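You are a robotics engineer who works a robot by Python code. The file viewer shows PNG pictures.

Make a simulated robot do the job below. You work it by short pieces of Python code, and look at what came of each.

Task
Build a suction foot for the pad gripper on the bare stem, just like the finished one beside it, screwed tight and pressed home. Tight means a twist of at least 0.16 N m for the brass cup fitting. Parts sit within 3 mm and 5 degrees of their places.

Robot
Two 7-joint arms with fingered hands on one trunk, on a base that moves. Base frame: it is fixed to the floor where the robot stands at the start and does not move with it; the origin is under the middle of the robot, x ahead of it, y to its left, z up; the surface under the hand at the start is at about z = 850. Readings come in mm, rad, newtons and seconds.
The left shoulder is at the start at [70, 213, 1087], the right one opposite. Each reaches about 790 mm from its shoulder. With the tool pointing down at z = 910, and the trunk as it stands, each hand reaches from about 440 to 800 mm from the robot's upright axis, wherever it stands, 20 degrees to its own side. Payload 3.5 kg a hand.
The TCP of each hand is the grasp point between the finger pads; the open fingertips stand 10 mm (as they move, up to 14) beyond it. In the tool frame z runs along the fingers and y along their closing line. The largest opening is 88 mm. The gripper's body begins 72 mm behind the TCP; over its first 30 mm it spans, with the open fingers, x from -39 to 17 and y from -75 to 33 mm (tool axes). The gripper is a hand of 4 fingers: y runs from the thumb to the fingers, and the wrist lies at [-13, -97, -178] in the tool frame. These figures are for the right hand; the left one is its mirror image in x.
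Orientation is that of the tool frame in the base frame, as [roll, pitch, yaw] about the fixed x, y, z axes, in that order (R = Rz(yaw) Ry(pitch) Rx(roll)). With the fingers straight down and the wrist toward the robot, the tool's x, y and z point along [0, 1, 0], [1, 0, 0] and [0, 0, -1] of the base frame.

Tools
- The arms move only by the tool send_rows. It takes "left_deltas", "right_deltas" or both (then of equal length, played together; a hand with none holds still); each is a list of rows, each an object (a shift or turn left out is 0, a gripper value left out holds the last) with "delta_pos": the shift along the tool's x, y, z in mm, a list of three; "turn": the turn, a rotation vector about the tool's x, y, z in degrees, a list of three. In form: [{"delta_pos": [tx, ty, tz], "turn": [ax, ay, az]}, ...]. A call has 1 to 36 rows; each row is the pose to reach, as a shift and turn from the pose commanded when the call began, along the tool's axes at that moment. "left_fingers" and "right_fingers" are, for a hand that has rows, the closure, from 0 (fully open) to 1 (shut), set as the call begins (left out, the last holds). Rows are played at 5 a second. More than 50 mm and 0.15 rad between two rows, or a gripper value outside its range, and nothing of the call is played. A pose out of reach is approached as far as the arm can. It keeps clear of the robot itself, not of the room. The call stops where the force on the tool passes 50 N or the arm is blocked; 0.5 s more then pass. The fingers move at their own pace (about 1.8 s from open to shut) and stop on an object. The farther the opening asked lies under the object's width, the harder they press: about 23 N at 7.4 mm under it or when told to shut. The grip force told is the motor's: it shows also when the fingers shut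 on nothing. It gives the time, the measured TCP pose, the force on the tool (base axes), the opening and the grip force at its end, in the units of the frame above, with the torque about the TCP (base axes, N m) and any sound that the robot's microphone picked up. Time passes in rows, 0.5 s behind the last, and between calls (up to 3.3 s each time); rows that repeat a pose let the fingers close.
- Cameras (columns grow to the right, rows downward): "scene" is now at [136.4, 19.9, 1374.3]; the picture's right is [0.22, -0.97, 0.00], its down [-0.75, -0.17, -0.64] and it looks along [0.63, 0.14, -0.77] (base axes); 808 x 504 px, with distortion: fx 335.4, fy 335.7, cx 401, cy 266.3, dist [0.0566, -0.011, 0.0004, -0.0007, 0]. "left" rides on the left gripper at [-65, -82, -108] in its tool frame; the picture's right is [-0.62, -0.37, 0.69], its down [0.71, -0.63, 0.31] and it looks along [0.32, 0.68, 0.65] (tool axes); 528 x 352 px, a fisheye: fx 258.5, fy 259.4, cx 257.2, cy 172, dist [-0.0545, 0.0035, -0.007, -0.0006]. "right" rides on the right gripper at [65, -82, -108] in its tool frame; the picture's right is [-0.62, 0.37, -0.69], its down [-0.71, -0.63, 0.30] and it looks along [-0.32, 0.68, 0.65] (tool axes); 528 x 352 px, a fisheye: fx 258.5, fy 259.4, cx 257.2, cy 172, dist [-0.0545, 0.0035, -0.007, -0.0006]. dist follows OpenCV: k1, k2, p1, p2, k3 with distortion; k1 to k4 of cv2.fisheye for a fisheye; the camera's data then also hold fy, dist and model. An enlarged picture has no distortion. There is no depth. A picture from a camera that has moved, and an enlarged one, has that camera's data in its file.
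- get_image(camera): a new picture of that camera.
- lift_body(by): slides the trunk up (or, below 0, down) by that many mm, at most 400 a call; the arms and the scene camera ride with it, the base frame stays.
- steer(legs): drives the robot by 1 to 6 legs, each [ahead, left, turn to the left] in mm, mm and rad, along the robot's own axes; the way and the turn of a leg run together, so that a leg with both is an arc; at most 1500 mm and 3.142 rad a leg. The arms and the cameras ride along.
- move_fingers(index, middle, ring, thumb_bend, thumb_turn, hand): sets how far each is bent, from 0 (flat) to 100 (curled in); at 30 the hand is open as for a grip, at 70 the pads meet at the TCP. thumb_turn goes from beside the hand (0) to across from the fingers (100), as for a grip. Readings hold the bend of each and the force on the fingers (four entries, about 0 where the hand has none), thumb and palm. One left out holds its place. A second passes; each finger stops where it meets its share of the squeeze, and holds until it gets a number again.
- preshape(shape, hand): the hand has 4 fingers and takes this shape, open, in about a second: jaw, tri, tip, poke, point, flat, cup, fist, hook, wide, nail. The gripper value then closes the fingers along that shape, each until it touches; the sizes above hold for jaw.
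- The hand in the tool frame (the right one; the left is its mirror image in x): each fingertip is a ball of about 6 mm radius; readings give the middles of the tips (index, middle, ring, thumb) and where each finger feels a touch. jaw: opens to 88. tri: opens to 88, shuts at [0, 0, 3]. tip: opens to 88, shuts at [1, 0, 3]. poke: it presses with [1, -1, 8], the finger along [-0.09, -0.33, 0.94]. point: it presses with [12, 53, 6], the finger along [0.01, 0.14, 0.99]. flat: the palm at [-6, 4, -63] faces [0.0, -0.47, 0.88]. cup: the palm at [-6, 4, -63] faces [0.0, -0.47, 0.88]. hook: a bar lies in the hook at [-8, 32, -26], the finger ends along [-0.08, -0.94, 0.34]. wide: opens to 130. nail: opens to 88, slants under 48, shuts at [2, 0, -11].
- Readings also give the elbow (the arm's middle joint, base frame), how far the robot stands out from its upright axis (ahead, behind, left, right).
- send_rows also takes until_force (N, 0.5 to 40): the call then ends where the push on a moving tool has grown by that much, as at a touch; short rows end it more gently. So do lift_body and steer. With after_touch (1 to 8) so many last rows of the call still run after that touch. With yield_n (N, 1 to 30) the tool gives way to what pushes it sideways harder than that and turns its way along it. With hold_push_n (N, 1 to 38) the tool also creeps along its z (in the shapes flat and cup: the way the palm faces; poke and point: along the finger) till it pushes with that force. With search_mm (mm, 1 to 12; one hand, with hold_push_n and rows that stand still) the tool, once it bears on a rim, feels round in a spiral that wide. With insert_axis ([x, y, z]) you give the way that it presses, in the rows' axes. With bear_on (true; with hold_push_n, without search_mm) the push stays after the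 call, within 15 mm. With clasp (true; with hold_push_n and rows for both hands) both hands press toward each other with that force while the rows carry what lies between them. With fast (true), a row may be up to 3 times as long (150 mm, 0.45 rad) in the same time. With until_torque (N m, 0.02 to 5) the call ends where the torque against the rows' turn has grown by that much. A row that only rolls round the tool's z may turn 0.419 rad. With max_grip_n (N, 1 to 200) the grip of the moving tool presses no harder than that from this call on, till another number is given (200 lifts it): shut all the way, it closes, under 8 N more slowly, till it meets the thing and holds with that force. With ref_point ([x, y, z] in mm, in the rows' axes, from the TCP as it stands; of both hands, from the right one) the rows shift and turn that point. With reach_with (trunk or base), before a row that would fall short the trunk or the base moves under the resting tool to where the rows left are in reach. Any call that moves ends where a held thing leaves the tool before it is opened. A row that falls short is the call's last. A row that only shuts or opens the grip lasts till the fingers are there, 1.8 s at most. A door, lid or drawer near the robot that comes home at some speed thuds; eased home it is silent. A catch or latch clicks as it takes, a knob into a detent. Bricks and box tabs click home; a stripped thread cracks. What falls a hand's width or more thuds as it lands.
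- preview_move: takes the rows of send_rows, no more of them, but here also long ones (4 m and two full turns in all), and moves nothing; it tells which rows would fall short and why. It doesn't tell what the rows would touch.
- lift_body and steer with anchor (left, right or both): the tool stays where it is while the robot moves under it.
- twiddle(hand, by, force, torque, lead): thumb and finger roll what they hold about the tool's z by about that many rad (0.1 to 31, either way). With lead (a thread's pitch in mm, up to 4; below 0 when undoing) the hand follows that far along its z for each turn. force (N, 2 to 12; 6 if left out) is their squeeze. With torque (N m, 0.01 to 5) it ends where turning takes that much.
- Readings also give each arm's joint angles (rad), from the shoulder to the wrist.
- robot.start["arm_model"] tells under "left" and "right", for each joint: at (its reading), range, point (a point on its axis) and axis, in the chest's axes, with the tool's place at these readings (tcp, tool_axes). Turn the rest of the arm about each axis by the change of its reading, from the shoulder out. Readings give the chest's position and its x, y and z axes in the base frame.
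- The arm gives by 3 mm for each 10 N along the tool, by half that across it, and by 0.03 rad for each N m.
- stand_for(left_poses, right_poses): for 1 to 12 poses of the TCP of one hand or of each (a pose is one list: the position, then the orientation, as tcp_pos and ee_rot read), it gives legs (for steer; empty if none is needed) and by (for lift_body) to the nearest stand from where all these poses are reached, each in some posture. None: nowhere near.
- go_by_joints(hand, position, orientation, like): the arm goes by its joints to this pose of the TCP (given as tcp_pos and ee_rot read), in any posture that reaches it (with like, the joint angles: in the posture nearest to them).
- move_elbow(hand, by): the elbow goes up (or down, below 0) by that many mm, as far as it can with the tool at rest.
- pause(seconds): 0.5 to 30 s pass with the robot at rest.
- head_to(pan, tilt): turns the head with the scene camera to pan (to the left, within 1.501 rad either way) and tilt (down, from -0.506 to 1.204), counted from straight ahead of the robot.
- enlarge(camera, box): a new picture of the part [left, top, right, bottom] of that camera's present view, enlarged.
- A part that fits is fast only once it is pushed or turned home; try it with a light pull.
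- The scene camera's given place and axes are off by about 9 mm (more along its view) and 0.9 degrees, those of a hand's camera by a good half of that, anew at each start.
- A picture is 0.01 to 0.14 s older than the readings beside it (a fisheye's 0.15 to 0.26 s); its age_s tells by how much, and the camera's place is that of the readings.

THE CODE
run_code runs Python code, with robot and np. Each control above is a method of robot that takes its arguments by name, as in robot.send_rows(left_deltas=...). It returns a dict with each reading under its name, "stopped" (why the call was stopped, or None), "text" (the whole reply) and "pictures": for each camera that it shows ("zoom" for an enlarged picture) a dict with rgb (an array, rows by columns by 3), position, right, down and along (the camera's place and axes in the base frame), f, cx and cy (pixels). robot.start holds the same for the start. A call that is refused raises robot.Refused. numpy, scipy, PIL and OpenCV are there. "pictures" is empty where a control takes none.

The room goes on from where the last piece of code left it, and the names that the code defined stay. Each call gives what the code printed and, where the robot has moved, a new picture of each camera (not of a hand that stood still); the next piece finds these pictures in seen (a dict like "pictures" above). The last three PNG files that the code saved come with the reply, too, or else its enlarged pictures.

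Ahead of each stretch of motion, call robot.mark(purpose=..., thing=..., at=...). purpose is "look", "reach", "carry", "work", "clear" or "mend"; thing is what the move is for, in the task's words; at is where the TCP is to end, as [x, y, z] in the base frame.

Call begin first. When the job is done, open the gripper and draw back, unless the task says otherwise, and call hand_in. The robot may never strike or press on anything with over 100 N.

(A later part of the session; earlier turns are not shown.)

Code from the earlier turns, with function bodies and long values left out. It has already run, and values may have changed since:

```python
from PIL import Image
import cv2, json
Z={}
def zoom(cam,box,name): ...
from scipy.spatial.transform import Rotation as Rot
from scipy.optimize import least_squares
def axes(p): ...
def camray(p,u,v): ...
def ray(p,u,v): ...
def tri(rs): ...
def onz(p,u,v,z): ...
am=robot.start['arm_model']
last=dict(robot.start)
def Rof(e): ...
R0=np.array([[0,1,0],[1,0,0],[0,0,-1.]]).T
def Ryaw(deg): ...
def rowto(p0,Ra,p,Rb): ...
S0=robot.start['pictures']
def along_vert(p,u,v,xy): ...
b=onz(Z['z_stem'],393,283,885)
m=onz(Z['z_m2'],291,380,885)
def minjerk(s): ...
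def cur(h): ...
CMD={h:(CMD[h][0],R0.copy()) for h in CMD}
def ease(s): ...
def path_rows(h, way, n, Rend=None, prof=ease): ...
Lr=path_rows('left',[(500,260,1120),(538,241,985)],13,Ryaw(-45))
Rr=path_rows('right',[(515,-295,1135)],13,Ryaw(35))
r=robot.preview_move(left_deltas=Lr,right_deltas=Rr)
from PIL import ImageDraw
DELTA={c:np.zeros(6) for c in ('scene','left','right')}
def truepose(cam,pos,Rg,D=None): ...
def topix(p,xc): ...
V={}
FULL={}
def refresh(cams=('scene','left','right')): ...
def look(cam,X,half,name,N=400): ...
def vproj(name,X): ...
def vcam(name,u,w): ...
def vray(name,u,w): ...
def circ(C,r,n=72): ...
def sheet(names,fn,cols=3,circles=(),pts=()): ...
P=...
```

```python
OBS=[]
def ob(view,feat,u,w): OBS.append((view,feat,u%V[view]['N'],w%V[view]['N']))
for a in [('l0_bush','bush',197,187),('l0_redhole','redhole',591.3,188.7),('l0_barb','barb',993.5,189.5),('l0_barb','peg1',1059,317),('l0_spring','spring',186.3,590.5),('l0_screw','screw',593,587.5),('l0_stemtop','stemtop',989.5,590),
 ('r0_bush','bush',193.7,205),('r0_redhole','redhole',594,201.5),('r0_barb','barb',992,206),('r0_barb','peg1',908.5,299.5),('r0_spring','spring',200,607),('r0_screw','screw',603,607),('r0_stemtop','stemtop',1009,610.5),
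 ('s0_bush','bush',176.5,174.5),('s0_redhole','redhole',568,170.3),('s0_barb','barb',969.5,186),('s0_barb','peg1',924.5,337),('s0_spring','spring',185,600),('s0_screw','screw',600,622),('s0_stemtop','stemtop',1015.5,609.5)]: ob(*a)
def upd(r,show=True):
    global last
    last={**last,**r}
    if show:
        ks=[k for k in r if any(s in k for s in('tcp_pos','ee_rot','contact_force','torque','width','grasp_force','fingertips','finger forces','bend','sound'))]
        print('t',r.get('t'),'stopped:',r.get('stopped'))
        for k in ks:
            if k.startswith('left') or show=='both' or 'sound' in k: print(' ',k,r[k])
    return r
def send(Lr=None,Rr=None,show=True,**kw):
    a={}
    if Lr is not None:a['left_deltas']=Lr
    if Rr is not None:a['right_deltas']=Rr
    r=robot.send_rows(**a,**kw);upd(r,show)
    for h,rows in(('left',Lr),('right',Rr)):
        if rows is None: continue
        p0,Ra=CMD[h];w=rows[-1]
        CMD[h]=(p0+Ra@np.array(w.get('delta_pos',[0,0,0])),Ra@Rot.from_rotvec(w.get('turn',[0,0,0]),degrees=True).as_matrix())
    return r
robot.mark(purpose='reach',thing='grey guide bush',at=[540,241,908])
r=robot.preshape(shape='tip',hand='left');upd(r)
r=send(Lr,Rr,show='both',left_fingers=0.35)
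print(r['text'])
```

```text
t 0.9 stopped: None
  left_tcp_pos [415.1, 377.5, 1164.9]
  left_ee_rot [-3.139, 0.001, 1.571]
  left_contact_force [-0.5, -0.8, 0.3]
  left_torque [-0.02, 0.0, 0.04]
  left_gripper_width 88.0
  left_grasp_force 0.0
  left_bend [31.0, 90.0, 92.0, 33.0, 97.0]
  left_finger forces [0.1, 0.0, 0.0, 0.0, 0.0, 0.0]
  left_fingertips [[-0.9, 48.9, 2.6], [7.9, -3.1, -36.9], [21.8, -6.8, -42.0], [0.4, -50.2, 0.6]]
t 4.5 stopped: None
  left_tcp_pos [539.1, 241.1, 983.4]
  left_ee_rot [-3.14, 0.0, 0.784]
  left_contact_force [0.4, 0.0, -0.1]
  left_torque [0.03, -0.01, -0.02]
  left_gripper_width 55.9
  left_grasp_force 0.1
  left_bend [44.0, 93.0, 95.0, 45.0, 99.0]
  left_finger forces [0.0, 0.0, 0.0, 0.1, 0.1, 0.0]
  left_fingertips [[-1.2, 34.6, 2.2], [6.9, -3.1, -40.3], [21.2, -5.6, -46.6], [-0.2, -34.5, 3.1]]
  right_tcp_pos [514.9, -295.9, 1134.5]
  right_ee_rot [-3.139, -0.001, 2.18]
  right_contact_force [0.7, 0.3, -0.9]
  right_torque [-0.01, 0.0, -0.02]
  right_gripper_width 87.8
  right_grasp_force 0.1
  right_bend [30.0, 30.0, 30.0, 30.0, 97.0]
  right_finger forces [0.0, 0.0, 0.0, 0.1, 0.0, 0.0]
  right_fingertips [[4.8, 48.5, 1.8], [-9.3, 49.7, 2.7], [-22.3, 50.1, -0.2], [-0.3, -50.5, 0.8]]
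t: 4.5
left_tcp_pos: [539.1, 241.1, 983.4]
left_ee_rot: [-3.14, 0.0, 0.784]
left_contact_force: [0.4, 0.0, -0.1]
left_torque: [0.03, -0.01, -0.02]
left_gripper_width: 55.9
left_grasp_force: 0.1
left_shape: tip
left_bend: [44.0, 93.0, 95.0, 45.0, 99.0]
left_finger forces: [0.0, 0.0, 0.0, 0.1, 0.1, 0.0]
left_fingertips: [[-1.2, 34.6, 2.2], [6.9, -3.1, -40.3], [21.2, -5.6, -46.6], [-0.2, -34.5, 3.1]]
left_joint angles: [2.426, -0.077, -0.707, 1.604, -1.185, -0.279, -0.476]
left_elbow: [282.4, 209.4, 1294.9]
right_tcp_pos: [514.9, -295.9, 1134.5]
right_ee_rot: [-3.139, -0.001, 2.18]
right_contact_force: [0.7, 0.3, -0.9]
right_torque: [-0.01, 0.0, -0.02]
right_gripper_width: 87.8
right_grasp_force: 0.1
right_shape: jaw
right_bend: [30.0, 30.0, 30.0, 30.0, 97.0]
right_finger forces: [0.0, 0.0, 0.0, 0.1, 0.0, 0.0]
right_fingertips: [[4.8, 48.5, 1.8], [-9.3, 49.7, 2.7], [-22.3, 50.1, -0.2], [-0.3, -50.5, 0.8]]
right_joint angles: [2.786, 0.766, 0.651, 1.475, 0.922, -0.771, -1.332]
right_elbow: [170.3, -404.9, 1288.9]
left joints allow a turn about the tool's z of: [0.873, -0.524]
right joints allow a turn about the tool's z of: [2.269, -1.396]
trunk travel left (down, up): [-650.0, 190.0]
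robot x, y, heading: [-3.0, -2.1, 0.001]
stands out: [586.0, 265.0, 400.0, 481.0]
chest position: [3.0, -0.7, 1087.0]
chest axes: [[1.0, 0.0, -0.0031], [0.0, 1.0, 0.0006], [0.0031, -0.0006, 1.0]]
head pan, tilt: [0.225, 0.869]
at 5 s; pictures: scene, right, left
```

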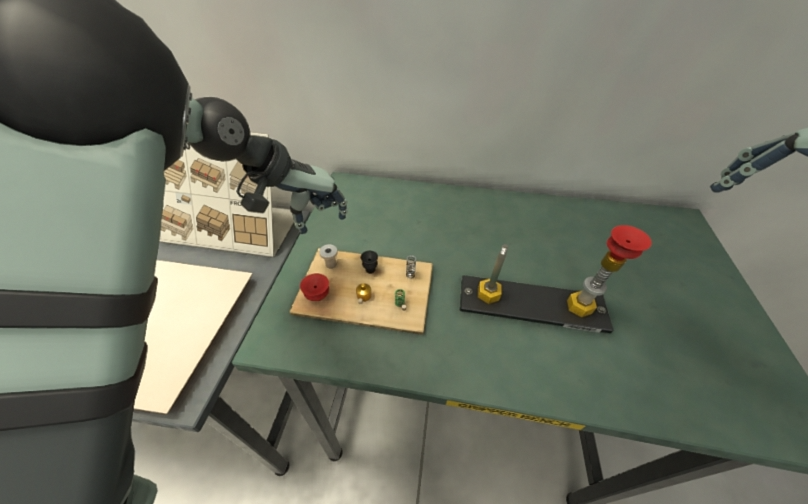

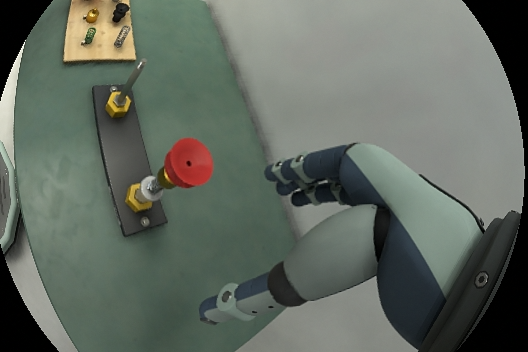

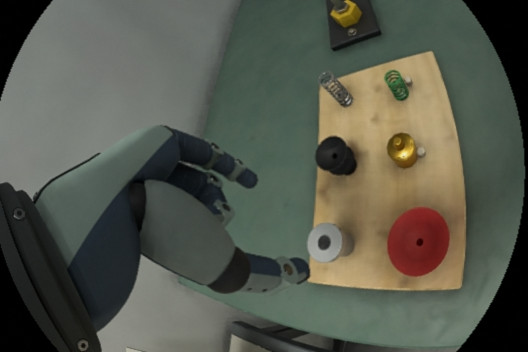

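```python
refresh()
ns=[]
for k in ['bush','redhole','barb','spring','screw']:
    ns.append(look('left',P[k],35,f'l1_{k}'))
ns.append(look('left',(466,156,879),35,'l1_peg1'))
sheet(ns,'cal_l1')
ns=[]
for k in ['barb','spring','screw','stemtop']:
    ns.append(look('right',P[k],35,f'r1_{k}'))
ns.append(look('right',(542,-218,1035),45,'r1_model'))
ns.append(look('right',(542,-218,940),60,'r1_model2'))
sheet(ns,'cal_r1')
ns=[look('scene',(537,-217,1015),40,'s1_mtop'),look('scene',(537,-217,955),40,'s1_mmid'),look('scene',(537,-217,895),40,'s1_mlow'),
    look('scene',(530,-60,890),40,'s1_slow'),look('scene',(530,-60,989),35,'s1_stemtop'),look('scene',(532,247,975),50,'s1_tips')]
sheet(ns,'cal_s1')
```

```text
at 5 s; pictures: cal_l1.png, cal_r1.png, cal_s1.png
```

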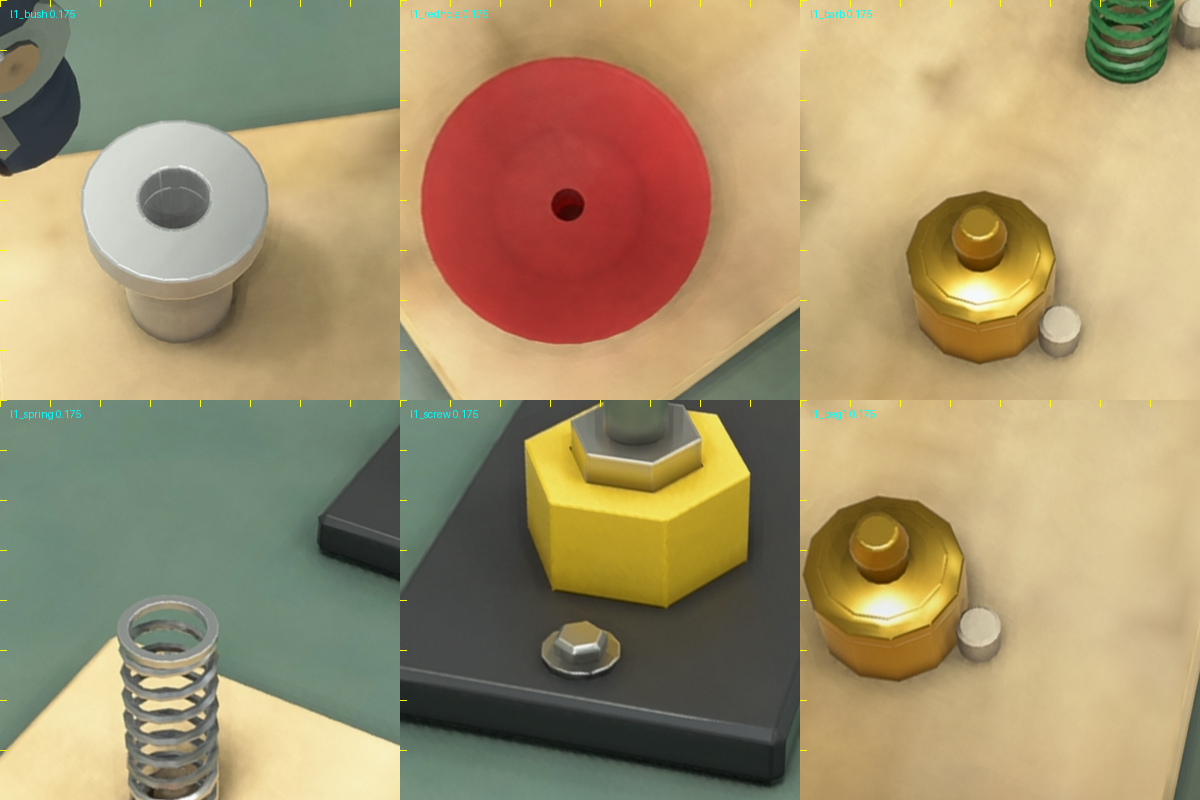

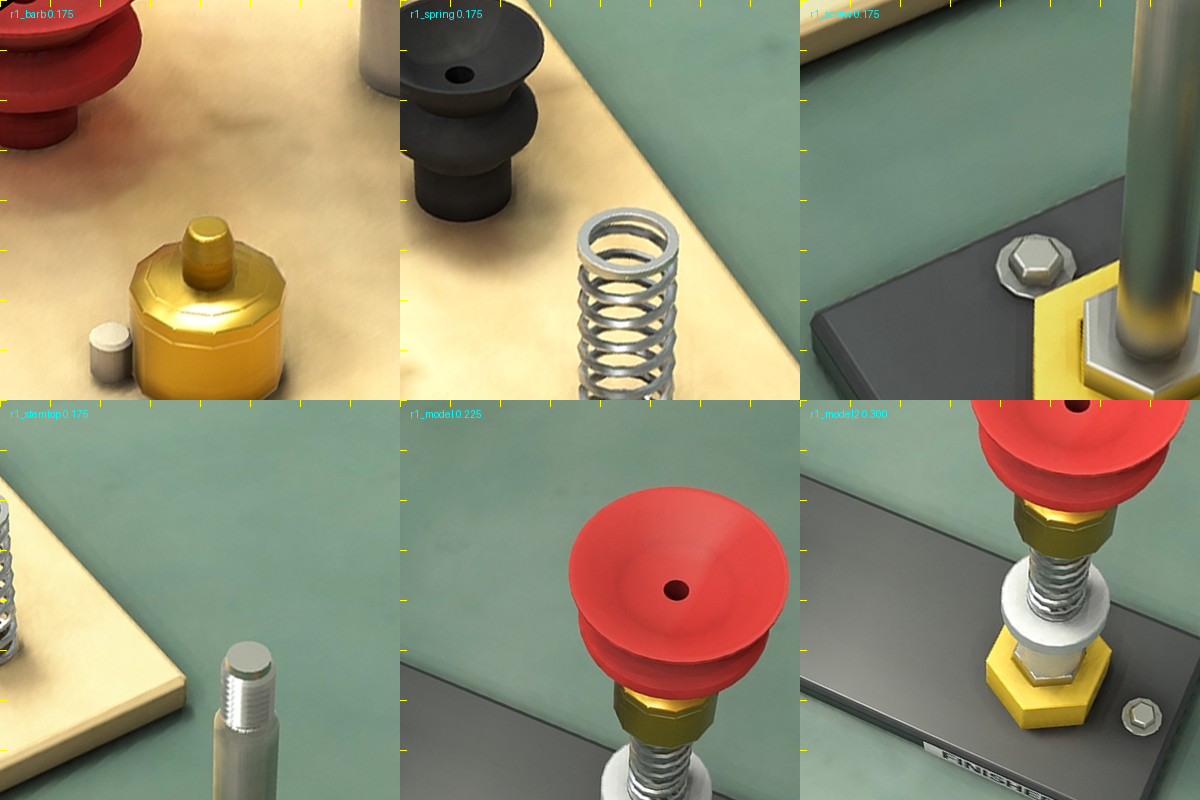

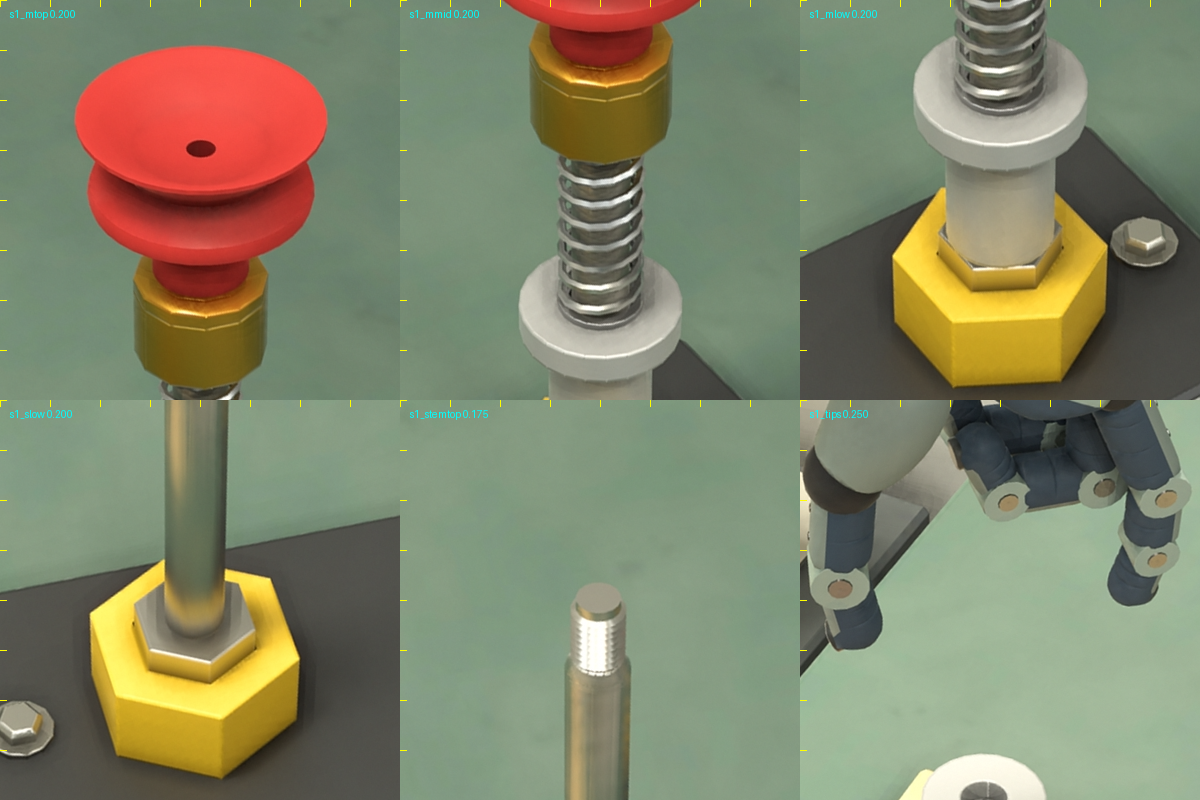

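```python
for a in [('l1_bush','bush',174,198),('l1_redhole','redhole',567.7,204.5),('l1_barb','barb',980.3,223.5),('l1_barb','peg1',1061,323),('l1_spring','spring',168,627.5),('l1_screw','screw',581.5,632.5),
 ('r1_barb','barb',208,227.5),('r1_barb','peg1',110,336),('r1_spring','spring',628.7,239),('r1_screw','screw',1036.5,254),('r1_stemtop','stemtop',249.3,657.5),('r1_model','mhole',676.5,590),('r1_model2','mscrew',1142.5,713),
 ('s1_mtop','mhole',201,148.5),('s1_mlow','mscrew',1146,229),('s1_stemtop','stemtop',599,598.5),('s1_slow','screw',19,716)]: ob(*a)
P.update(peg1=(466,156,879),mhole=(542,-218,1035),mscrew=(543,-252,881))
def station(v): return (V[v]['cam'],)+tuple(np.round(V[v]['pos'],1))
def BA(sp=0.7,sr=0.002,verbose=True):
    global POSE
    feats=sorted({o[1] for o in OBS});sts=sorted({station(o[0]) for o in OBS});cams=['scene','left','right']
    x0=np.r_[np.concatenate([DELTA[c] for c in cams]),np.concatenate([np.array(P[f],float) for f in feats]),np.zeros(6*len(sts))]
    rays=[vcam(o[0],o[2],o[3]) for o in OBS]
    nf=len(feats)
    def unpack(x): return {c:x[6*i:6*i+6] for i,c in enumerate(cams)},{f:x[18+3*i:21+3*i] for i,f in enumerate(feats)},{s:x[18+3*nf+6*i:24+3*nf+6*i] for i,s in enumerate(sts)}
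    def res(x):
        D,F,E=unpack(x);r=[]
        for o,d in zip(OBS,rays):
            v=V[o[0]];e=E[station(o[0])];p,Rt=truepose(v['cam'],v['pos'],v['Rg'],D)
            p=p+e[3:];dw=Rot.from_rotvec(e[:3]).apply(Rt@d)
            r+=list(np.cross(F[o[1]]-p,dw)/0.25)
        for c in cams:
            k=1 if c=='scene' else 0.55
            r+=list(D[c][:3]/(k*np.radians(0.9)/1.5))+list(D[c][3:]/(k*np.array([4.5,4.5,8])))
        for s in sts: r+=list(E[s][:3]/sr)+list(E[s][3:]/sp)
        if 'mscrew' in F: r.append((F['mscrew'][2]-F['screw'][2])/0.2)
        return np.array(r)
    s=least_squares(res,x0,x_scale='jac');D,F,E=unpack(s.x)
    C=np.linalg.inv(s.jac.T@s.jac);sd=np.sqrt(np.diag(C))
    for c in cams: DELTA[c]=D[c].copy()
    for f in feats: P[f]=F[f].copy()
    POSE=E
    if verbose:
        print('cost',2*s.cost,'n',len(OBS)*2)
        for i,c in enumerate(cams): print(c,np.degrees(D[c][:3]),D[c][3:],'+-',np.degrees(sd[6*i:6*i+3]),sd[6*i+3:6*i+6])
        for i,f in enumerate(feats): print(f,F[f],'+-',sd[18+3*i:21+3*i])
        for k in sts: print(k[0],np.array(k[1:]),np.degrees(E[k][:3]),E[k][3:])
        e=np.linalg.norm(s.fun[:3*len(OBS)].reshape(-1,3),axis=1)*0.25
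        print('worst',[(OBS[i][0],OBS[i][1],round(e[i],2)) for i in np.argsort(-e)[:4]])
BA()
```

```text
cost 25.100518704567293 n 76
scene [ 0.81  0.32 -0.84] [ 6.28 -3.05  4.87] +- [0.22 0.2  0.16] [2.38 2.27 2.33]
left [-0.34 -0.46  0.34] [0.7  0.07 2.85] +- [0.19 0.17 0.16] [1.63 1.55 2.01]
right [-0.19  0.25  0.02] [-0.16 -4.08  1.34] +- [0.17 0.2  0.16] [1.67 1.48 2.18]
barb [489.44 158.92 894.22] +- [1.41 1.25 2.44]
bush [546.86 245.89 902.66] +- [1.56 1.36 2.51]
mhole [ 559.05 -227.07 1028.88] +- [1.49 1.46 2.29]
mscrew [ 561.11 -264.01  867.35] +- [1.7  1.56 2.43]
peg1 [471.97 160.19 870.67] +- [1.41 1.26 2.47]
redhole [466.77 240.4  892.41] +- [1.47 1.34 2.49]
screw [545.46 -29.41 867.33] +- [1.39 1.3  2.42]
spring [557.84  85.42 910.19] +- [1.41 1.24 2.4 ]
stemtop [548.09 -66.5  991.12] +- [1.3  1.31 2.26]
left [ 333.5  311.8 1272.7] [ 0.1   0.   -0.03] [-0.05  0.35  0.04]
left [ 435.3  251.  1092.7] [-0.02  0.01  0.04] [-0.19 -0.31 -0.12]
right [ 394.9    6.6 1238.9] [-0.04 -0.03 -0.01] [0.4  0.02 0.28]
right [ 411.7 -290.5 1241.8] [ 0.    0.03 -0.01] [-0.27  0.07 -0.21]
scene [ 136.4   19.9 1374.3] [-0.01 -0.02  0.  ] [-0.04 -0.12  0.13]
scene [ 137.6   18.3 1374.2] [-0.01 -0.01  0.01] [ 0.15 -0.01 -0.11]
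worst [('s0_barb', 'barb', np.float64(0.26)), ('r0_barb', 'barb', np.float64(0.24)), ('s0_barb', 'peg1', np.float64(0.16)), ('s0_spring', 'spring', np.float64(0.15))]
at 5 s; pictures: none, as the robot has not moved
```

```python
def zr(view,xy,u,w):
    # silhouette point -> (z, r) at closest approach to the vertical axis
    N=V[view]['N'];o,d=vray(view,u%N,w%N);xy=np.array(xy[:2],float)
    t=(xy-o[:2])@d[:2]/(d[:2]@d[:2]);X=o+t*d
    return round(X[2],1),round(float(np.linalg.norm(X[:2]-xy)),2)
def zf(view,xy,u,w,r):
    N=V[view]['N'];o,d=vray(view,u%N,w%N);xy=np.array(xy[:2],float)
    q=o[:2]-xy;a=d[:2]@d[:2];b=2*q@d[:2];c=q@q-r*r;t=(-b-np.sqrt(b*b-4*a*c))/(2*a)
    return round((o+t*d)[2],1)
M=P['mhole'];ST=P['stemtop']
print('model rim',zr('s1_mtop',M,75,119),zr('s1_mtop',M,327,119),'front',zf('s1_mtop',M,201,192,26))
print('bellows',zr('s1_mtop',M,88,190),zr('s1_mtop',M,314,190))
print('neck',zr('s1_mtop',M,153,272),zr('s1_mtop',M,249,272),'bottom',zf('s1_mtop',M,201,297,10))
print('fit',zr('s1_mtop',M,134,320),zr('s1_mtop',M,268,320),'top edge',zf('s1_mtop',M,201,311,13.8),'groove',zf('s1_mtop',M,201,329,13.8),'bottom',zf('s1_mtop',M,201,388,13.8))
print('flange',zr('s1_mlow',M,914,90),zr('s1_mlow',M,1087,90),'top',zf('s1_mlow',M,1000,146,17.5),'bottom',zf('s1_mlow',M,1000,169,17.5))
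print('bush body',zr('s1_mlow',M,946,210),zr('s1_mlow',M,1055,210),'bottom',zf('s1_mlow',M,1000,266,11))
print('stem',zr('s1_slow',ST,165,520),zr('s1_slow',ST,227,520),'foot',zf('s1_slow',ST,195,637,6))
print('thread',zr('r1_stemtop',ST,221,690),zr('r1_stemtop',ST,276,690),'shaft',zr('r1_stemtop',ST,213,760),zr('r1_stemtop',ST,278,760),'thread end',zf('r1_stemtop',ST,247,732,4.8))
B=P['bush']
print('loose bush',zr('s0_bush',B,80,176),zr('s0_bush',B,273,176),'bore',zr('s0_bush',B,139,174),zr('s0_bush',B,214,174),'fl bottom',zf('s0_bush',B,176,273,17.3),'bottom',zf('s0_bush',B,174,372,11))
F=P['barb']
print('loose fit',zr('r1_barb',F,131,310),zr('r1_barb',F,286,310),'top edge',zf('s0_barb',F,972,295,13.9),'groove',zf('s0_barb',F,972,306,13.9),'bottom',zf('s0_barb',F,972,356,13.9),'barb',zr('r1_barb',F,182,250),zr('r1_barb',F,234,250),'barb foot',zf('r1_barb',F,207,290,4))
Sg=P['spring']
print('spring',zr('r1_spring',Sg,578,241),zr('r1_spring',Sg,679,241),'inner',zr('r1_spring',Sg,590,239),zr('r1_spring',Sg,668,239),'bottom',zf('l0_spring',Sg,188,793,9))
C=P['redhole']
print('cup',zr('s0_redhole',C,424,146),zr('s0_redhole',C,713,146),'bell',zr('s0_redhole',C,438,205),zr('s0_redhole',C,697,205),'bottom',zf('s0_redhole',C,566,319,10))
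```

```text
model rim (np.float64(1036.8), 25.0) (np.float64(1036.8), 25.25) front 1037.0
bellows (np.float64(1019.1), 22.8) (np.float64(1019.1), 23.08)
neck (np.float64(997.3), 9.81) (np.float64(997.3), 10.11) bottom 998.4
fit (np.float64(984.6), 13.92) (np.float64(984.7), 14.24) top edge 997.8 groove 993.1 bottom 977.3
flange (np.float64(926.9), 16.91) (np.float64(926.9), 17.03) top 927.9 bottom 921.7
bush body (np.float64(893.3), 11.0) (np.float64(893.3), 11.16) bottom 888.0
stem (np.float64(916.6), 6.06) (np.float64(916.8), 6.06) foot 888.2
thread (np.float64(983.3), 4.58) (np.float64(983.7), 5.35) shaft (np.float64(964.8), 5.87) (np.float64(965.4), 6.27) thread end 977.5
loose bush (np.float64(902.1), 17.05) (np.float64(903.0), 16.8) bore (np.float64(902.4), 6.7) (np.float64(902.7), 6.45) fl bottom 895.5 bottom 862.6
loose fit (np.float64(875.9), 13.38) (np.float64(876.1), 14.52) top edge 880.9 groove 877.7 bottom 862.4 barb (np.float64(889.4), 4.21) (np.float64(889.4), 5.02) barb foot 883.5
spring (np.float64(910.2), 8.65) (np.float64(910.5), 9.29) inner (np.float64(910.7), 6.52) (np.float64(910.9), 7.33) bottom 863.7
cup (np.float64(899.9), 25.32) (np.float64(901.2), 24.77) bell (np.float64(883.3), 23.18) (np.float64(884.6), 22.65) bottom 862.0
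at 5 s; pictures: none, as the robot has not moved
```

```python
def tips(h='left'):
    p,R=cur(h);return p+np.array(last[h+'_fingertips'])@R.T
def sheet(names,fn,cols=3,circles=(),pts=(),balls=()):
    N=V[names[0]]['N'];rows=(len(names)+cols-1)//cols
    im=Image.new('RGB',(N*min(cols,len(names)),N*rows))
    for i,n in enumerate(names):
        t=Image.fromarray(V[n]['img']);d=ImageDraw.Draw(t);v=V[n]
        for k in range(0,N,50): d.line([k,0,k,6],fill='yellow');d.line([0,k,6,k],fill='yellow')
        d.text((10,8),n+' %.3f'%v['mmpx'],fill='cyan')
        for C,r in circles:
            for u,w in vproj(n,circ(C,r)): d.point([u,w],fill='magenta');d.point([u+1,w],fill='magenta')
        for X in pts:
            u,w=vproj(n,X)[0];d.line([u-5,w,u+5,w],fill='cyan');d.line([u,w-5,u,w+5],fill='cyan')
        for X in balls:
            u,w=vproj(n,X)[0];rr=6*v['f']/np.linalg.norm(X-v['pos']);d.ellipse([u-rr,w-rr,u+rr,w+rr],outline='red')
        im.paste(t,(N*(i%cols),N*(i//cols)))
    im.save(fn+'.png')
T=tips();print(T)
ns=[look('scene',T[0],25,'a'),look('scene',T[3],25,'b'),look('left',T[0],25,'c'),look('left',T[3],25,'d'),look('scene',cur('left')[0]+[0,0,45],70,'e'),look('left',cur('left')[0]+[0,0,35],60,'f')]
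pp,RR=cur('left')
sheet(ns,'tips',balls=T,pts=[pp+RR@[0,0,-z] for z in (0,20,40,60)])
```

```text
[[ 562.68  215.76  981.14]
 [ 541.84  248.12 1023.7 ]
 [ 550.21  259.98 1030.01]
 [ 514.59  265.39  980.35]]
at 5 s; pictures: tips.png
```

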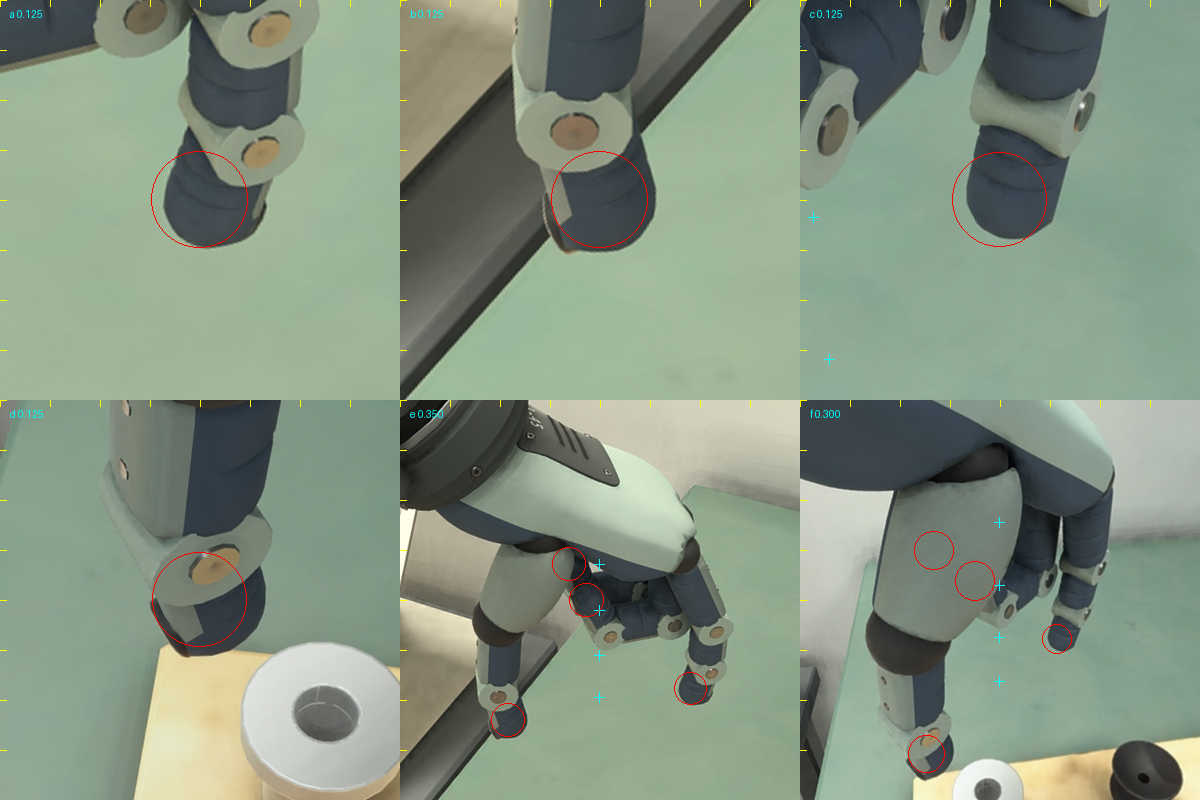

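```python
def goto(target,n,via=(),Rend=None,h='left',prof=ease,**kw):
    # rows from the measured pose to the target
    p,_=cur(h);CMD[h]=(p,CMD[h][1])
    rows=path_rows(h,list(via)+[target],n,Rend,prof)
    return send(rows if h=='left' else None,rows if h=='right' else None,**kw)
robot.mark(purpose='reach',thing='grey guide bush',at=[547,246,902])
upd(robot.preshape(shape='tri',hand='left'))
print(tips())
```

```text
t 5.5 stopped: None
  left_tcp_pos [539.1, 241.2, 983.4]
  left_ee_rot [-3.14, 0.0, 0.784]
  left_contact_force [0.6, 0.2, -0.1]
  left_torque [-0.01, 0.0, 0.0]
  left_gripper_width 81.3
  left_grasp_force 0.1
  left_bend [30.0, 35.0, 95.0, 33.0, 97.0]
  left_finger forces [0.0, 0.0, 0.0, 0.0, 0.0, 0.0]
  left_fingertips [[-7.5, 49.5, 2.1], [7.7, 44.6, 3.8], [21.2, -5.6, -46.6], [0.0, -49.6, 1.0]]
[[ 568.74  200.86  981.22]
 [ 576.04  215.06  979.53]
 [ 550.21  260.08 1030.01]
 [ 504.08  276.32  982.48]]
at 6 s; pictures: scene, left
```

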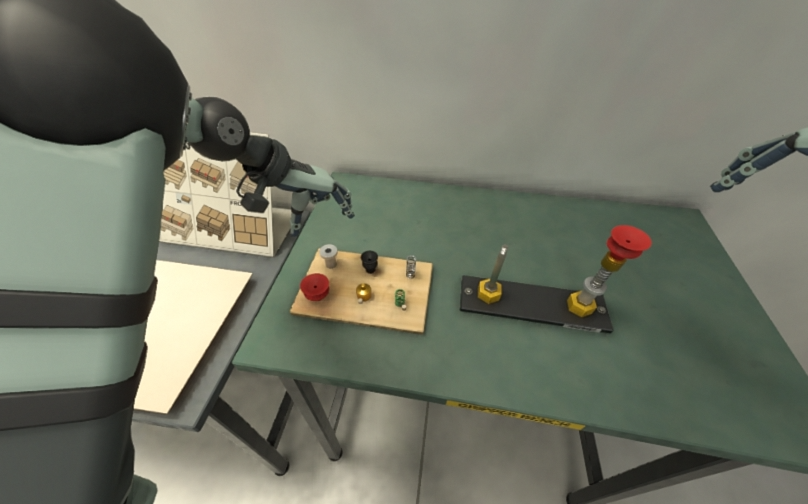

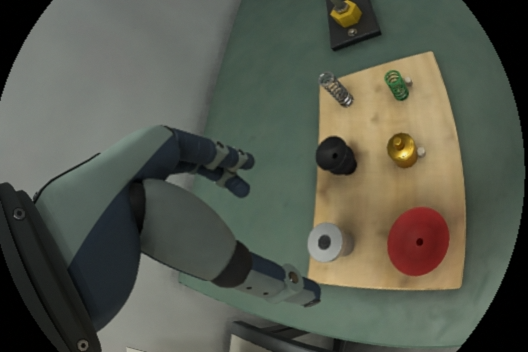

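```python
B=P['bush'].copy()
r=goto(B+[0,0.6,0.0],8,via=[(B[0],B[1],960)],left_fingers=0.42)
refresh(('scene','left'))
T=tips();print(T)
ns=[look('scene',B,40,'s2_bush',500),look('left',B,40,'l2_bush',500)]
sheet(ns,'g',balls=T[[0,1,3]],circles=[(B,17),(B-[0,0,6.5],17)])
```

```text
t 7.4 stopped: None
  left_tcp_pos [545.5, 246.8, 904.2]
  left_ee_rot [-3.14, 0.0, 0.784]
  left_contact_force [0.3, 0.6, 0.0]
  left_torque [0.05, 0.0, 0.02]
  left_gripper_width 51.0
  left_grasp_force 0.1
  left_bend [47.0, 46.0, 95.0, 47.0, 100.0]
  left_finger forces [0.1, 0.1, 0.0, 0.1, 0.0, 0.1]
  left_fingertips [[-6.7, 31.2, 3.8], [8.0, 31.6, 4.1], [21.2, -5.6, -46.6], [-0.2, -32.1, 2.1]]
[[562.78 219.98 900.35]
 [573.47 230.08 900.05]
 [556.61 265.68 950.81]
 [522.69 269.39 902.15]]
at 7 s; pictures: scene, left, g.png
```

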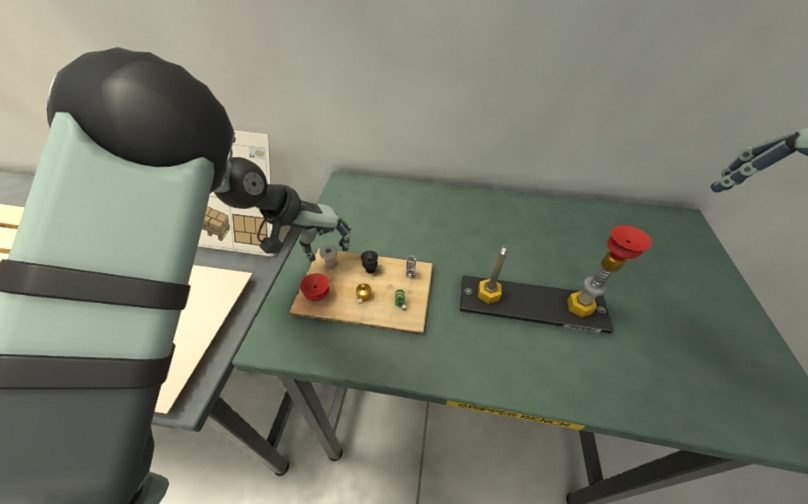

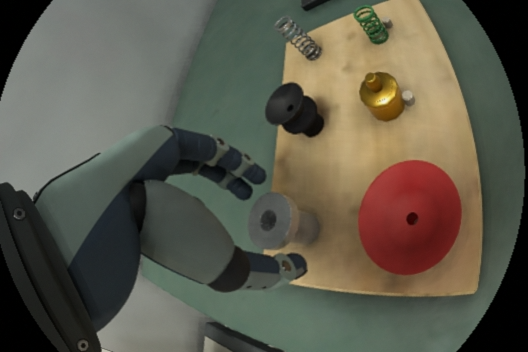

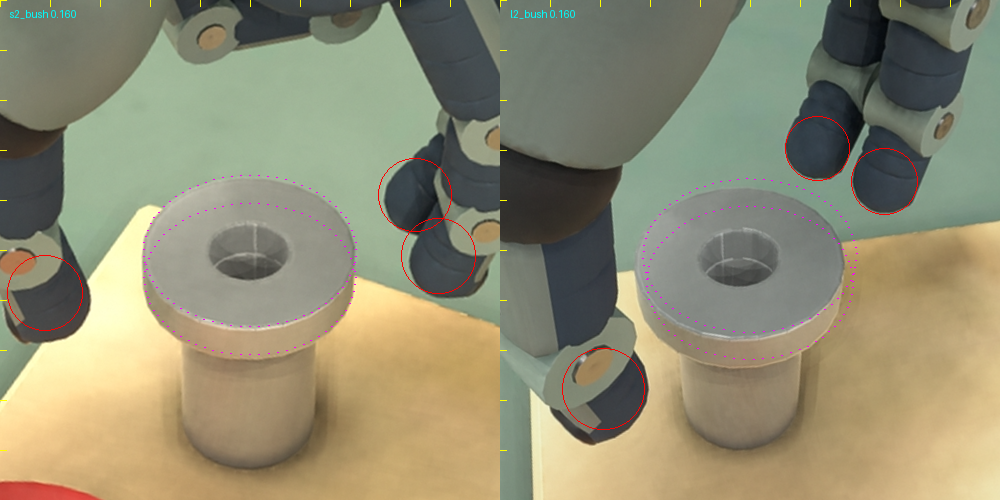

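```python
ns=[look('left',P[k],20,f'l2_{k}') for k in ['bush','redhole','barb','peg1','spring']]
ns.append(look('scene',P['bush'],20,'s2_bush'))
sheet(ns,'cal_l2')
```

```text
at 7 s; pictures: cal_l2.png
```

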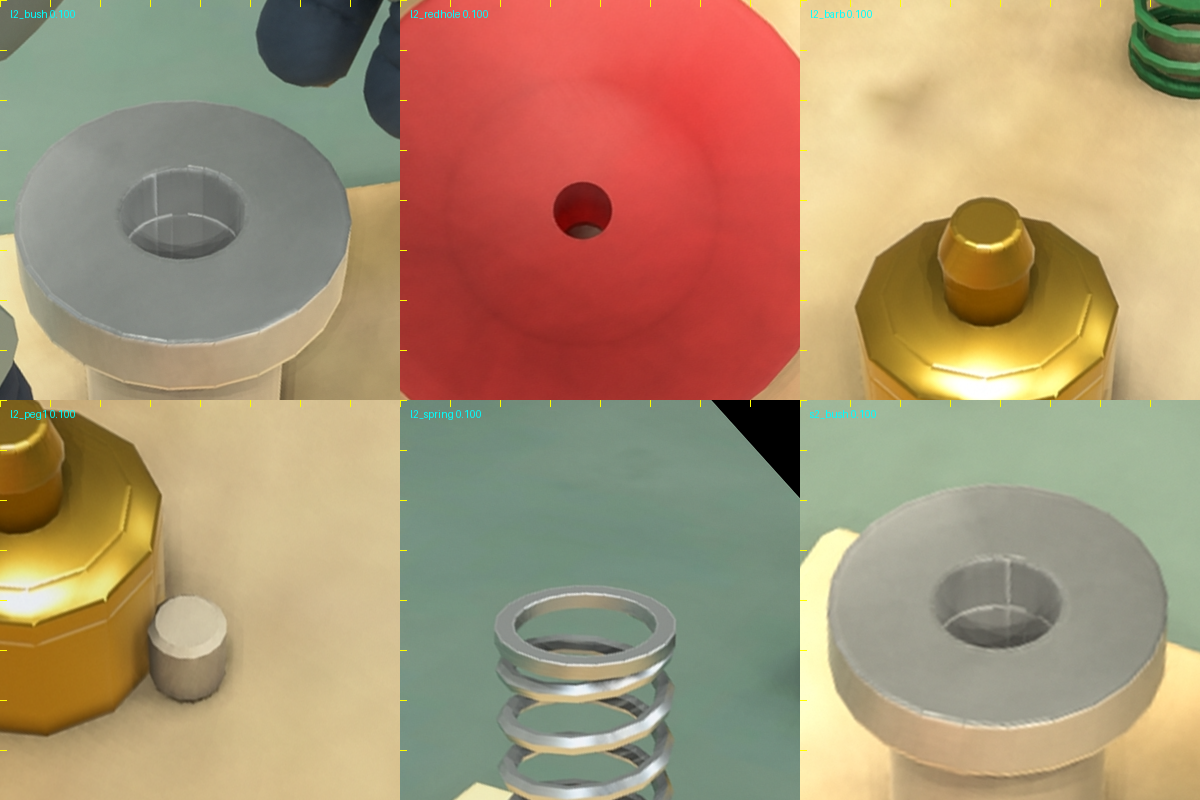

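```python
for a in [('l2_bush','bush',182.5,211.5),('l2_redhole','redhole',582.7,210.3),('l2_barb','barb',985.7,223.5),('l2_peg1','peg1',189.5,622),('l2_spring','spring',585.5,625.5),('s2_bush','bush',997.5,601.5)]: ob(*a)
BA(sp=0.9)
def handfix(view):
    e=POSE[station(view)];p,R=cur('left');dR=Rot.from_rotvec(e[:3]).as_matrix()
    o=V[view]['pos'];return o+e[3:]+dR@(p-o),dR@R
p,R=handfix('l2_bush');print('hand',p,'bush in tool',R.T@(P['bush']-p))
```

```text
cost 29.219916947486137 n 88
scene [ 0.82  0.29 -0.78] [ 6.51 -2.81  4.54] +- [0.22 0.2  0.17] [2.42 2.29 2.43]
left [-0.33 -0.51  0.42] [ 0.33 -0.05  2.6 ] +- [0.19 0.17 0.16] [1.63 1.54 2.08]
right [-0.19  0.23  0.09] [-0.19 -3.5   1.85] +- [0.17 0.2  0.16] [1.7  1.53 2.23]
barb [490.04 159.42 893.01] +- [1.46 1.29 2.4 ]
bush [547.71 246.63 901.56] +- [1.61 1.4  2.45]
mhole [ 559.41 -227.63 1027.92] +- [1.62 1.56 2.28]
mscrew [ 561.45 -264.5   865.99] +- [1.8  1.68 2.4 ]
peg1 [472.49 160.7  869.47] +- [1.46 1.3  2.43]
redhole [467.32 241.2  891.26] +- [1.52 1.36 2.45]
screw [546.04 -29.43 865.97] +- [1.46 1.36 2.39]
spring [558.54  85.62 909.02] +- [1.47 1.3  2.37]
stemtop [548.59 -66.75 990.13] +- [1.39 1.37 2.24]
left [ 333.5  311.8 1272.7] [ 0.1   0.01 -0.02] [-0.08  0.76 -0.  ]
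left [ 435.3  251.  1092.7] [0.04 0.02 0.05] [-0.08  0.16 -0.9 ]
left [ 442.6  259.  1011.4] [-0.05 -0.02 -0.02] [-0.35 -0.8   0.8 ]
right [ 394.9    6.6 1238.9] [-0.02 -0.03 -0.01] [0.68 0.22 0.42]
right [ 411.7 -290.5 1241.8] [-0.01  0.02 -0.02] [-0.34 -0.11 -0.35]
scene [ 136.4   19.9 1374.3] [-0.   -0.02  0.01] [-0.08 -0.18  0.16]
scene [ 137.6   18.3 1374.2] [-0.02 -0.01  0.01] [ 0.21 -0.02 -0.17]
scene [ 137.8   18.4 1374.2] [-0.   -0.01 -0.01] [ 0.06 -0.03  0.04]
worst [('s0_barb', 'barb', np.float64(0.27)), ('r0_barb', 'barb', np.float64(0.24)), ('l0_barb', 'peg1', np.float64(0.19)), ('l1_barb', 'barb', np.float64(0.17))]
hand [545.17 245.86 905.05] bush in tool [2.34 1.25 3.48]
at 7 s; pictures: none, as the robot has not moved
```

```python
def rel(ds,**kw):
    # rows given as base-frame shifts
    R=CMD['left'][1]
    return send([{'delta_pos':[float(x) for x in R.T@np.array(d,float)]} for d in ds],**kw)
r=send([{'delta_pos':[1.9,1.2,4.0]}],left_fingers=0.52,show=False)
r=send([{'delta_pos':[0,0,0]}]*2,left_fingers=1.0,max_grip_n=9)
refresh(('scene','left'))
T=tips();B=P['bush'].copy()
ns=[look('scene',B,40,'s3_bush',500),look('left',B,40,'l3_bush',500)]
sheet(ns,'g',balls=T[[0,1,3]],circles=[(B,17),(B-[0,0,6.5],17)])
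print(r['text'])
```

```text
t 9.4 stopped: None
  left_tcp_pos [547.3, 247.3, 899.7]
  left_ee_rot [-3.14, 0.0, 0.784]
  left_contact_force [0.0, -0.2, 0.2]
  left_torque [0.0, 0.0, -0.01]
  left_gripper_width 28.6
  left_grasp_force 6.5
  left_bend [58.0, 58.0, 97.0, 56.0, 100.0]
  left_finger forces [2.3, 2.9, 0.0, 0.0, 4.8, 0.0]
  left_fingertips [[-7.7, 20.2, 2.9], [7.6, 19.0, 3.1], [21.2, -6.3, -48.6], [0.0, -20.3, 2.0]]
t: 9.4
left_tcp_pos: [547.3, 247.3, 899.7]
left_ee_rot: [-3.14, 0.0, 0.784]
left_contact_force: [0.0, -0.2, 0.2]
left_mean force: [0.24, -0.09, -0.02]
left_torque: [0.0, 0.0, -0.01]
left_gripper_width: 28.6
left_grasp_force: 6.5
left_shape: tri
left_bend: [58.0, 58.0, 97.0, 56.0, 100.0]
left_finger forces: [2.3, 2.9, 0.0, 0.0, 4.8, 0.0]
left_fingertips: [[-7.7, 20.2, 2.9], [7.6, 19.0, 3.1], [21.2, -6.3, -48.6], [0.0, -20.3, 2.0]]
left_touch: [[-5.7, 14.6, 2.7], [5.4, 15.4, 2.5], -, [-2.5, -16.4, 1.7]]
left_joint angles: [2.241, -0.035, -0.661, 1.604, -1.108, -0.131, -0.597]
left_elbow: [317.3, 221.2, 1250.1]
right_tcp_pos: [514.9, -295.7, 1134.9]
right_ee_rot: [-3.138, 0.001, 2.182]
right_contact_force: [0.2, 0.1, 0.2]
right_mean force: [-0.08, 0.3, 0.16]
right_torque: [-0.01, 0.02, -0.02]
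right_gripper_width: 87.8
right_grasp_force: 0.0
right_shape: jaw
right_bend: [30.0, 30.0, 30.0, 30.0, 97.0]
right_finger forces: [0.1, 0.0, 0.1, 0.0, 0.1, 0.1]
right_fingertips: [[4.8, 48.5, 1.8], [-9.3, 49.7, 2.7], [-22.3, 50.1, -0.2], [-0.3, -50.5, 0.8]]
right_joint angles: [2.786, 0.764, 0.651, 1.475, 0.922, -0.773, -1.332]
right_elbow: [170.3, -404.9, 1288.9]
left joints allow a turn about the tool's z of: [0.873, -0.698]
trunk travel left (down, up): [-650.0, 190.0]
robot x, y, heading: [-3.0, -2.1, 0.001]
stands out: [594.0, 265.0, 402.0, 481.0]
chest position: [3.1, -0.6, 1087.0]
chest axes: [[1.0, 0.0, -0.0033], [0.0, 1.0, 0.0005], [0.0033, -0.0005, 1.0]]
head pan, tilt: [0.225, 0.869]
at 9 s; pictures: scene, left, g.png
```

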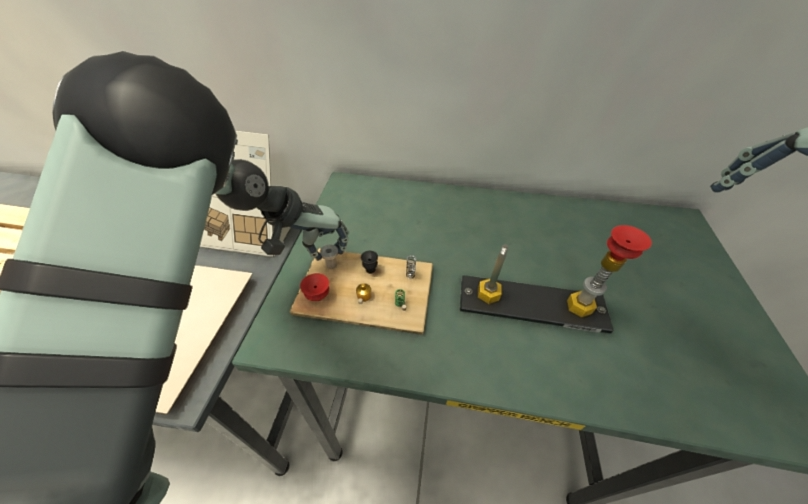

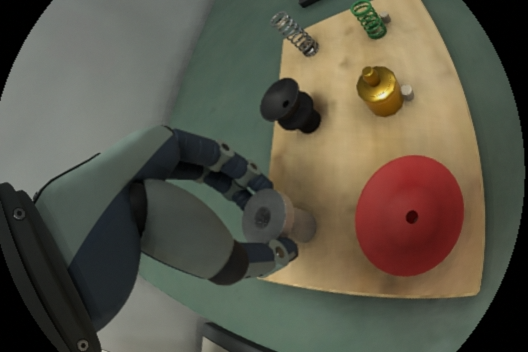

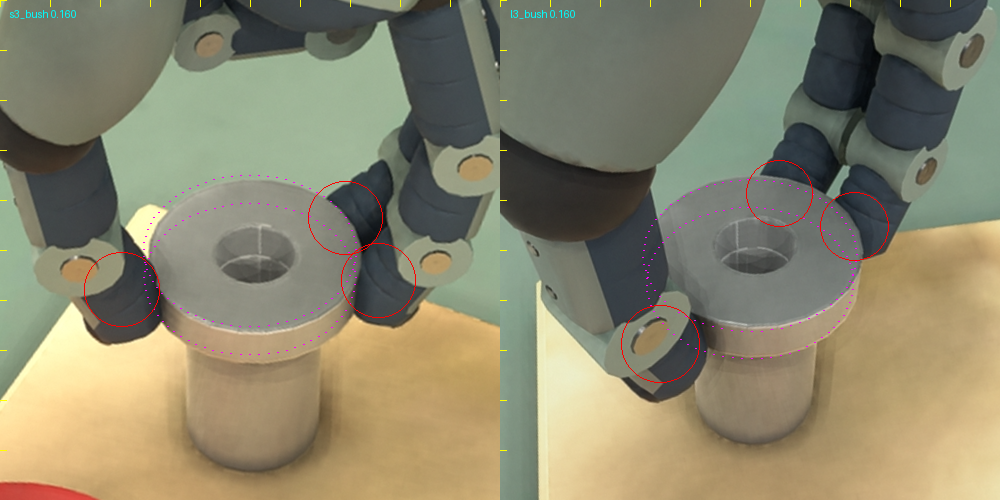

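```python
ST=P['stemtop'].copy()
robot.mark(purpose='carry',thing='grey guide bush',at=[548,-67,932])
p,_=cur('left');CMD['left']=(p,CMD['left'][1])
rows=path_rows('left',[p+[0,0,110],p+[0,-20,170],(ST[0],ST[1]+40,1085),(ST[0],ST[1],1041)],20)
print([np.round(CMD['left'][1]@w['delta_pos'],0).tolist() for w in rows])
pr=robot.preview_move(left_deltas=rows);print(pr['text'])
if 'every row is in reach' in pr['text']:
    r=send(rows)
    print([l for l in r['text'].split('\n') if 'allow' in l or 'left_joint' in l or 'left_touch' in l or 'chest pos' in l])
    refresh()
    X=ST+[0,0,22]
    ns=[look(c,X,45,c[0]+'4_ins',500) for c in ('scene','left','right')]
    sheet(ns,'g',circles=[(ST,4)])
```

```text
[[0.0, -0.0, 3.0], [0.0, -0.0, 10.0], [0.0, -0.0, 23.0], [0.0, -2.0, 40.0], [0.0, -6.0, 61.0], [0.0, -14.0, 84.0], [0.0, -30.0, 107.0], [0.0, -53.0, 126.0], [0.0, -81.0, 141.0], [0.0, -112.0, 151.0], [1.0, -143.0, 158.0], [1.0, -175.0, 162.0], [1.0, -205.0, 164.0], [1.0, -233.0, 163.0], [1.0, -258.0, 161.0], [1.0, -278.0, 158.0], [1.0, -295.0, 153.0], [1.0, -306.0, 148.0], [1.0, -312.0, 143.0], [1.0, -314.0, 141.0]]
every row is in reach
left fingertips at the last pose, as now bent (base frame): [[557.0, -88.0, 1038.0], [568.0, -76.0, 1038.0], [559.0, -49.0, 1090.0], [534.0, -54.0, 1039.0]]
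t 13.9 stopped: None
  left_tcp_pos [546.6, -69.8, 1040.5]
  left_ee_rot [-3.138, 0.0, 0.784]
  left_contact_force [0.1, 0.3, -0.6]
  left_torque [-0.04, 0.02, 0.05]
  left_gripper_width 26.7
  left_grasp_force 9.0
  left_bend [58.0, 59.0, 100.0, 58.0, 100.0]
  left_finger forces [4.2, 3.9, 0.0, 0.0, 7.6, 0.0]
  left_fingertips [[-7.4, 18.8, 2.6], [7.6, 19.0, 3.1], [21.7, -2.6, -55.1], [-0.9, -20.2, 2.3]]
['left_touch: [[-5.2, 16.1, 2.6], [6.1, 14.8, 3.0], -, [-2.3, -16.2, 1.7]]', 'left_joint angles: [2.613, -0.236, 0.333, 1.431, -0.281, -0.501, -0.157]', "left joints allow a turn about the tool's z of: [1.047, -0.175]", 'chest position: [3.0, -1.8, 1086.4]']
at 14 s; pictures: scene, left, g.png
```

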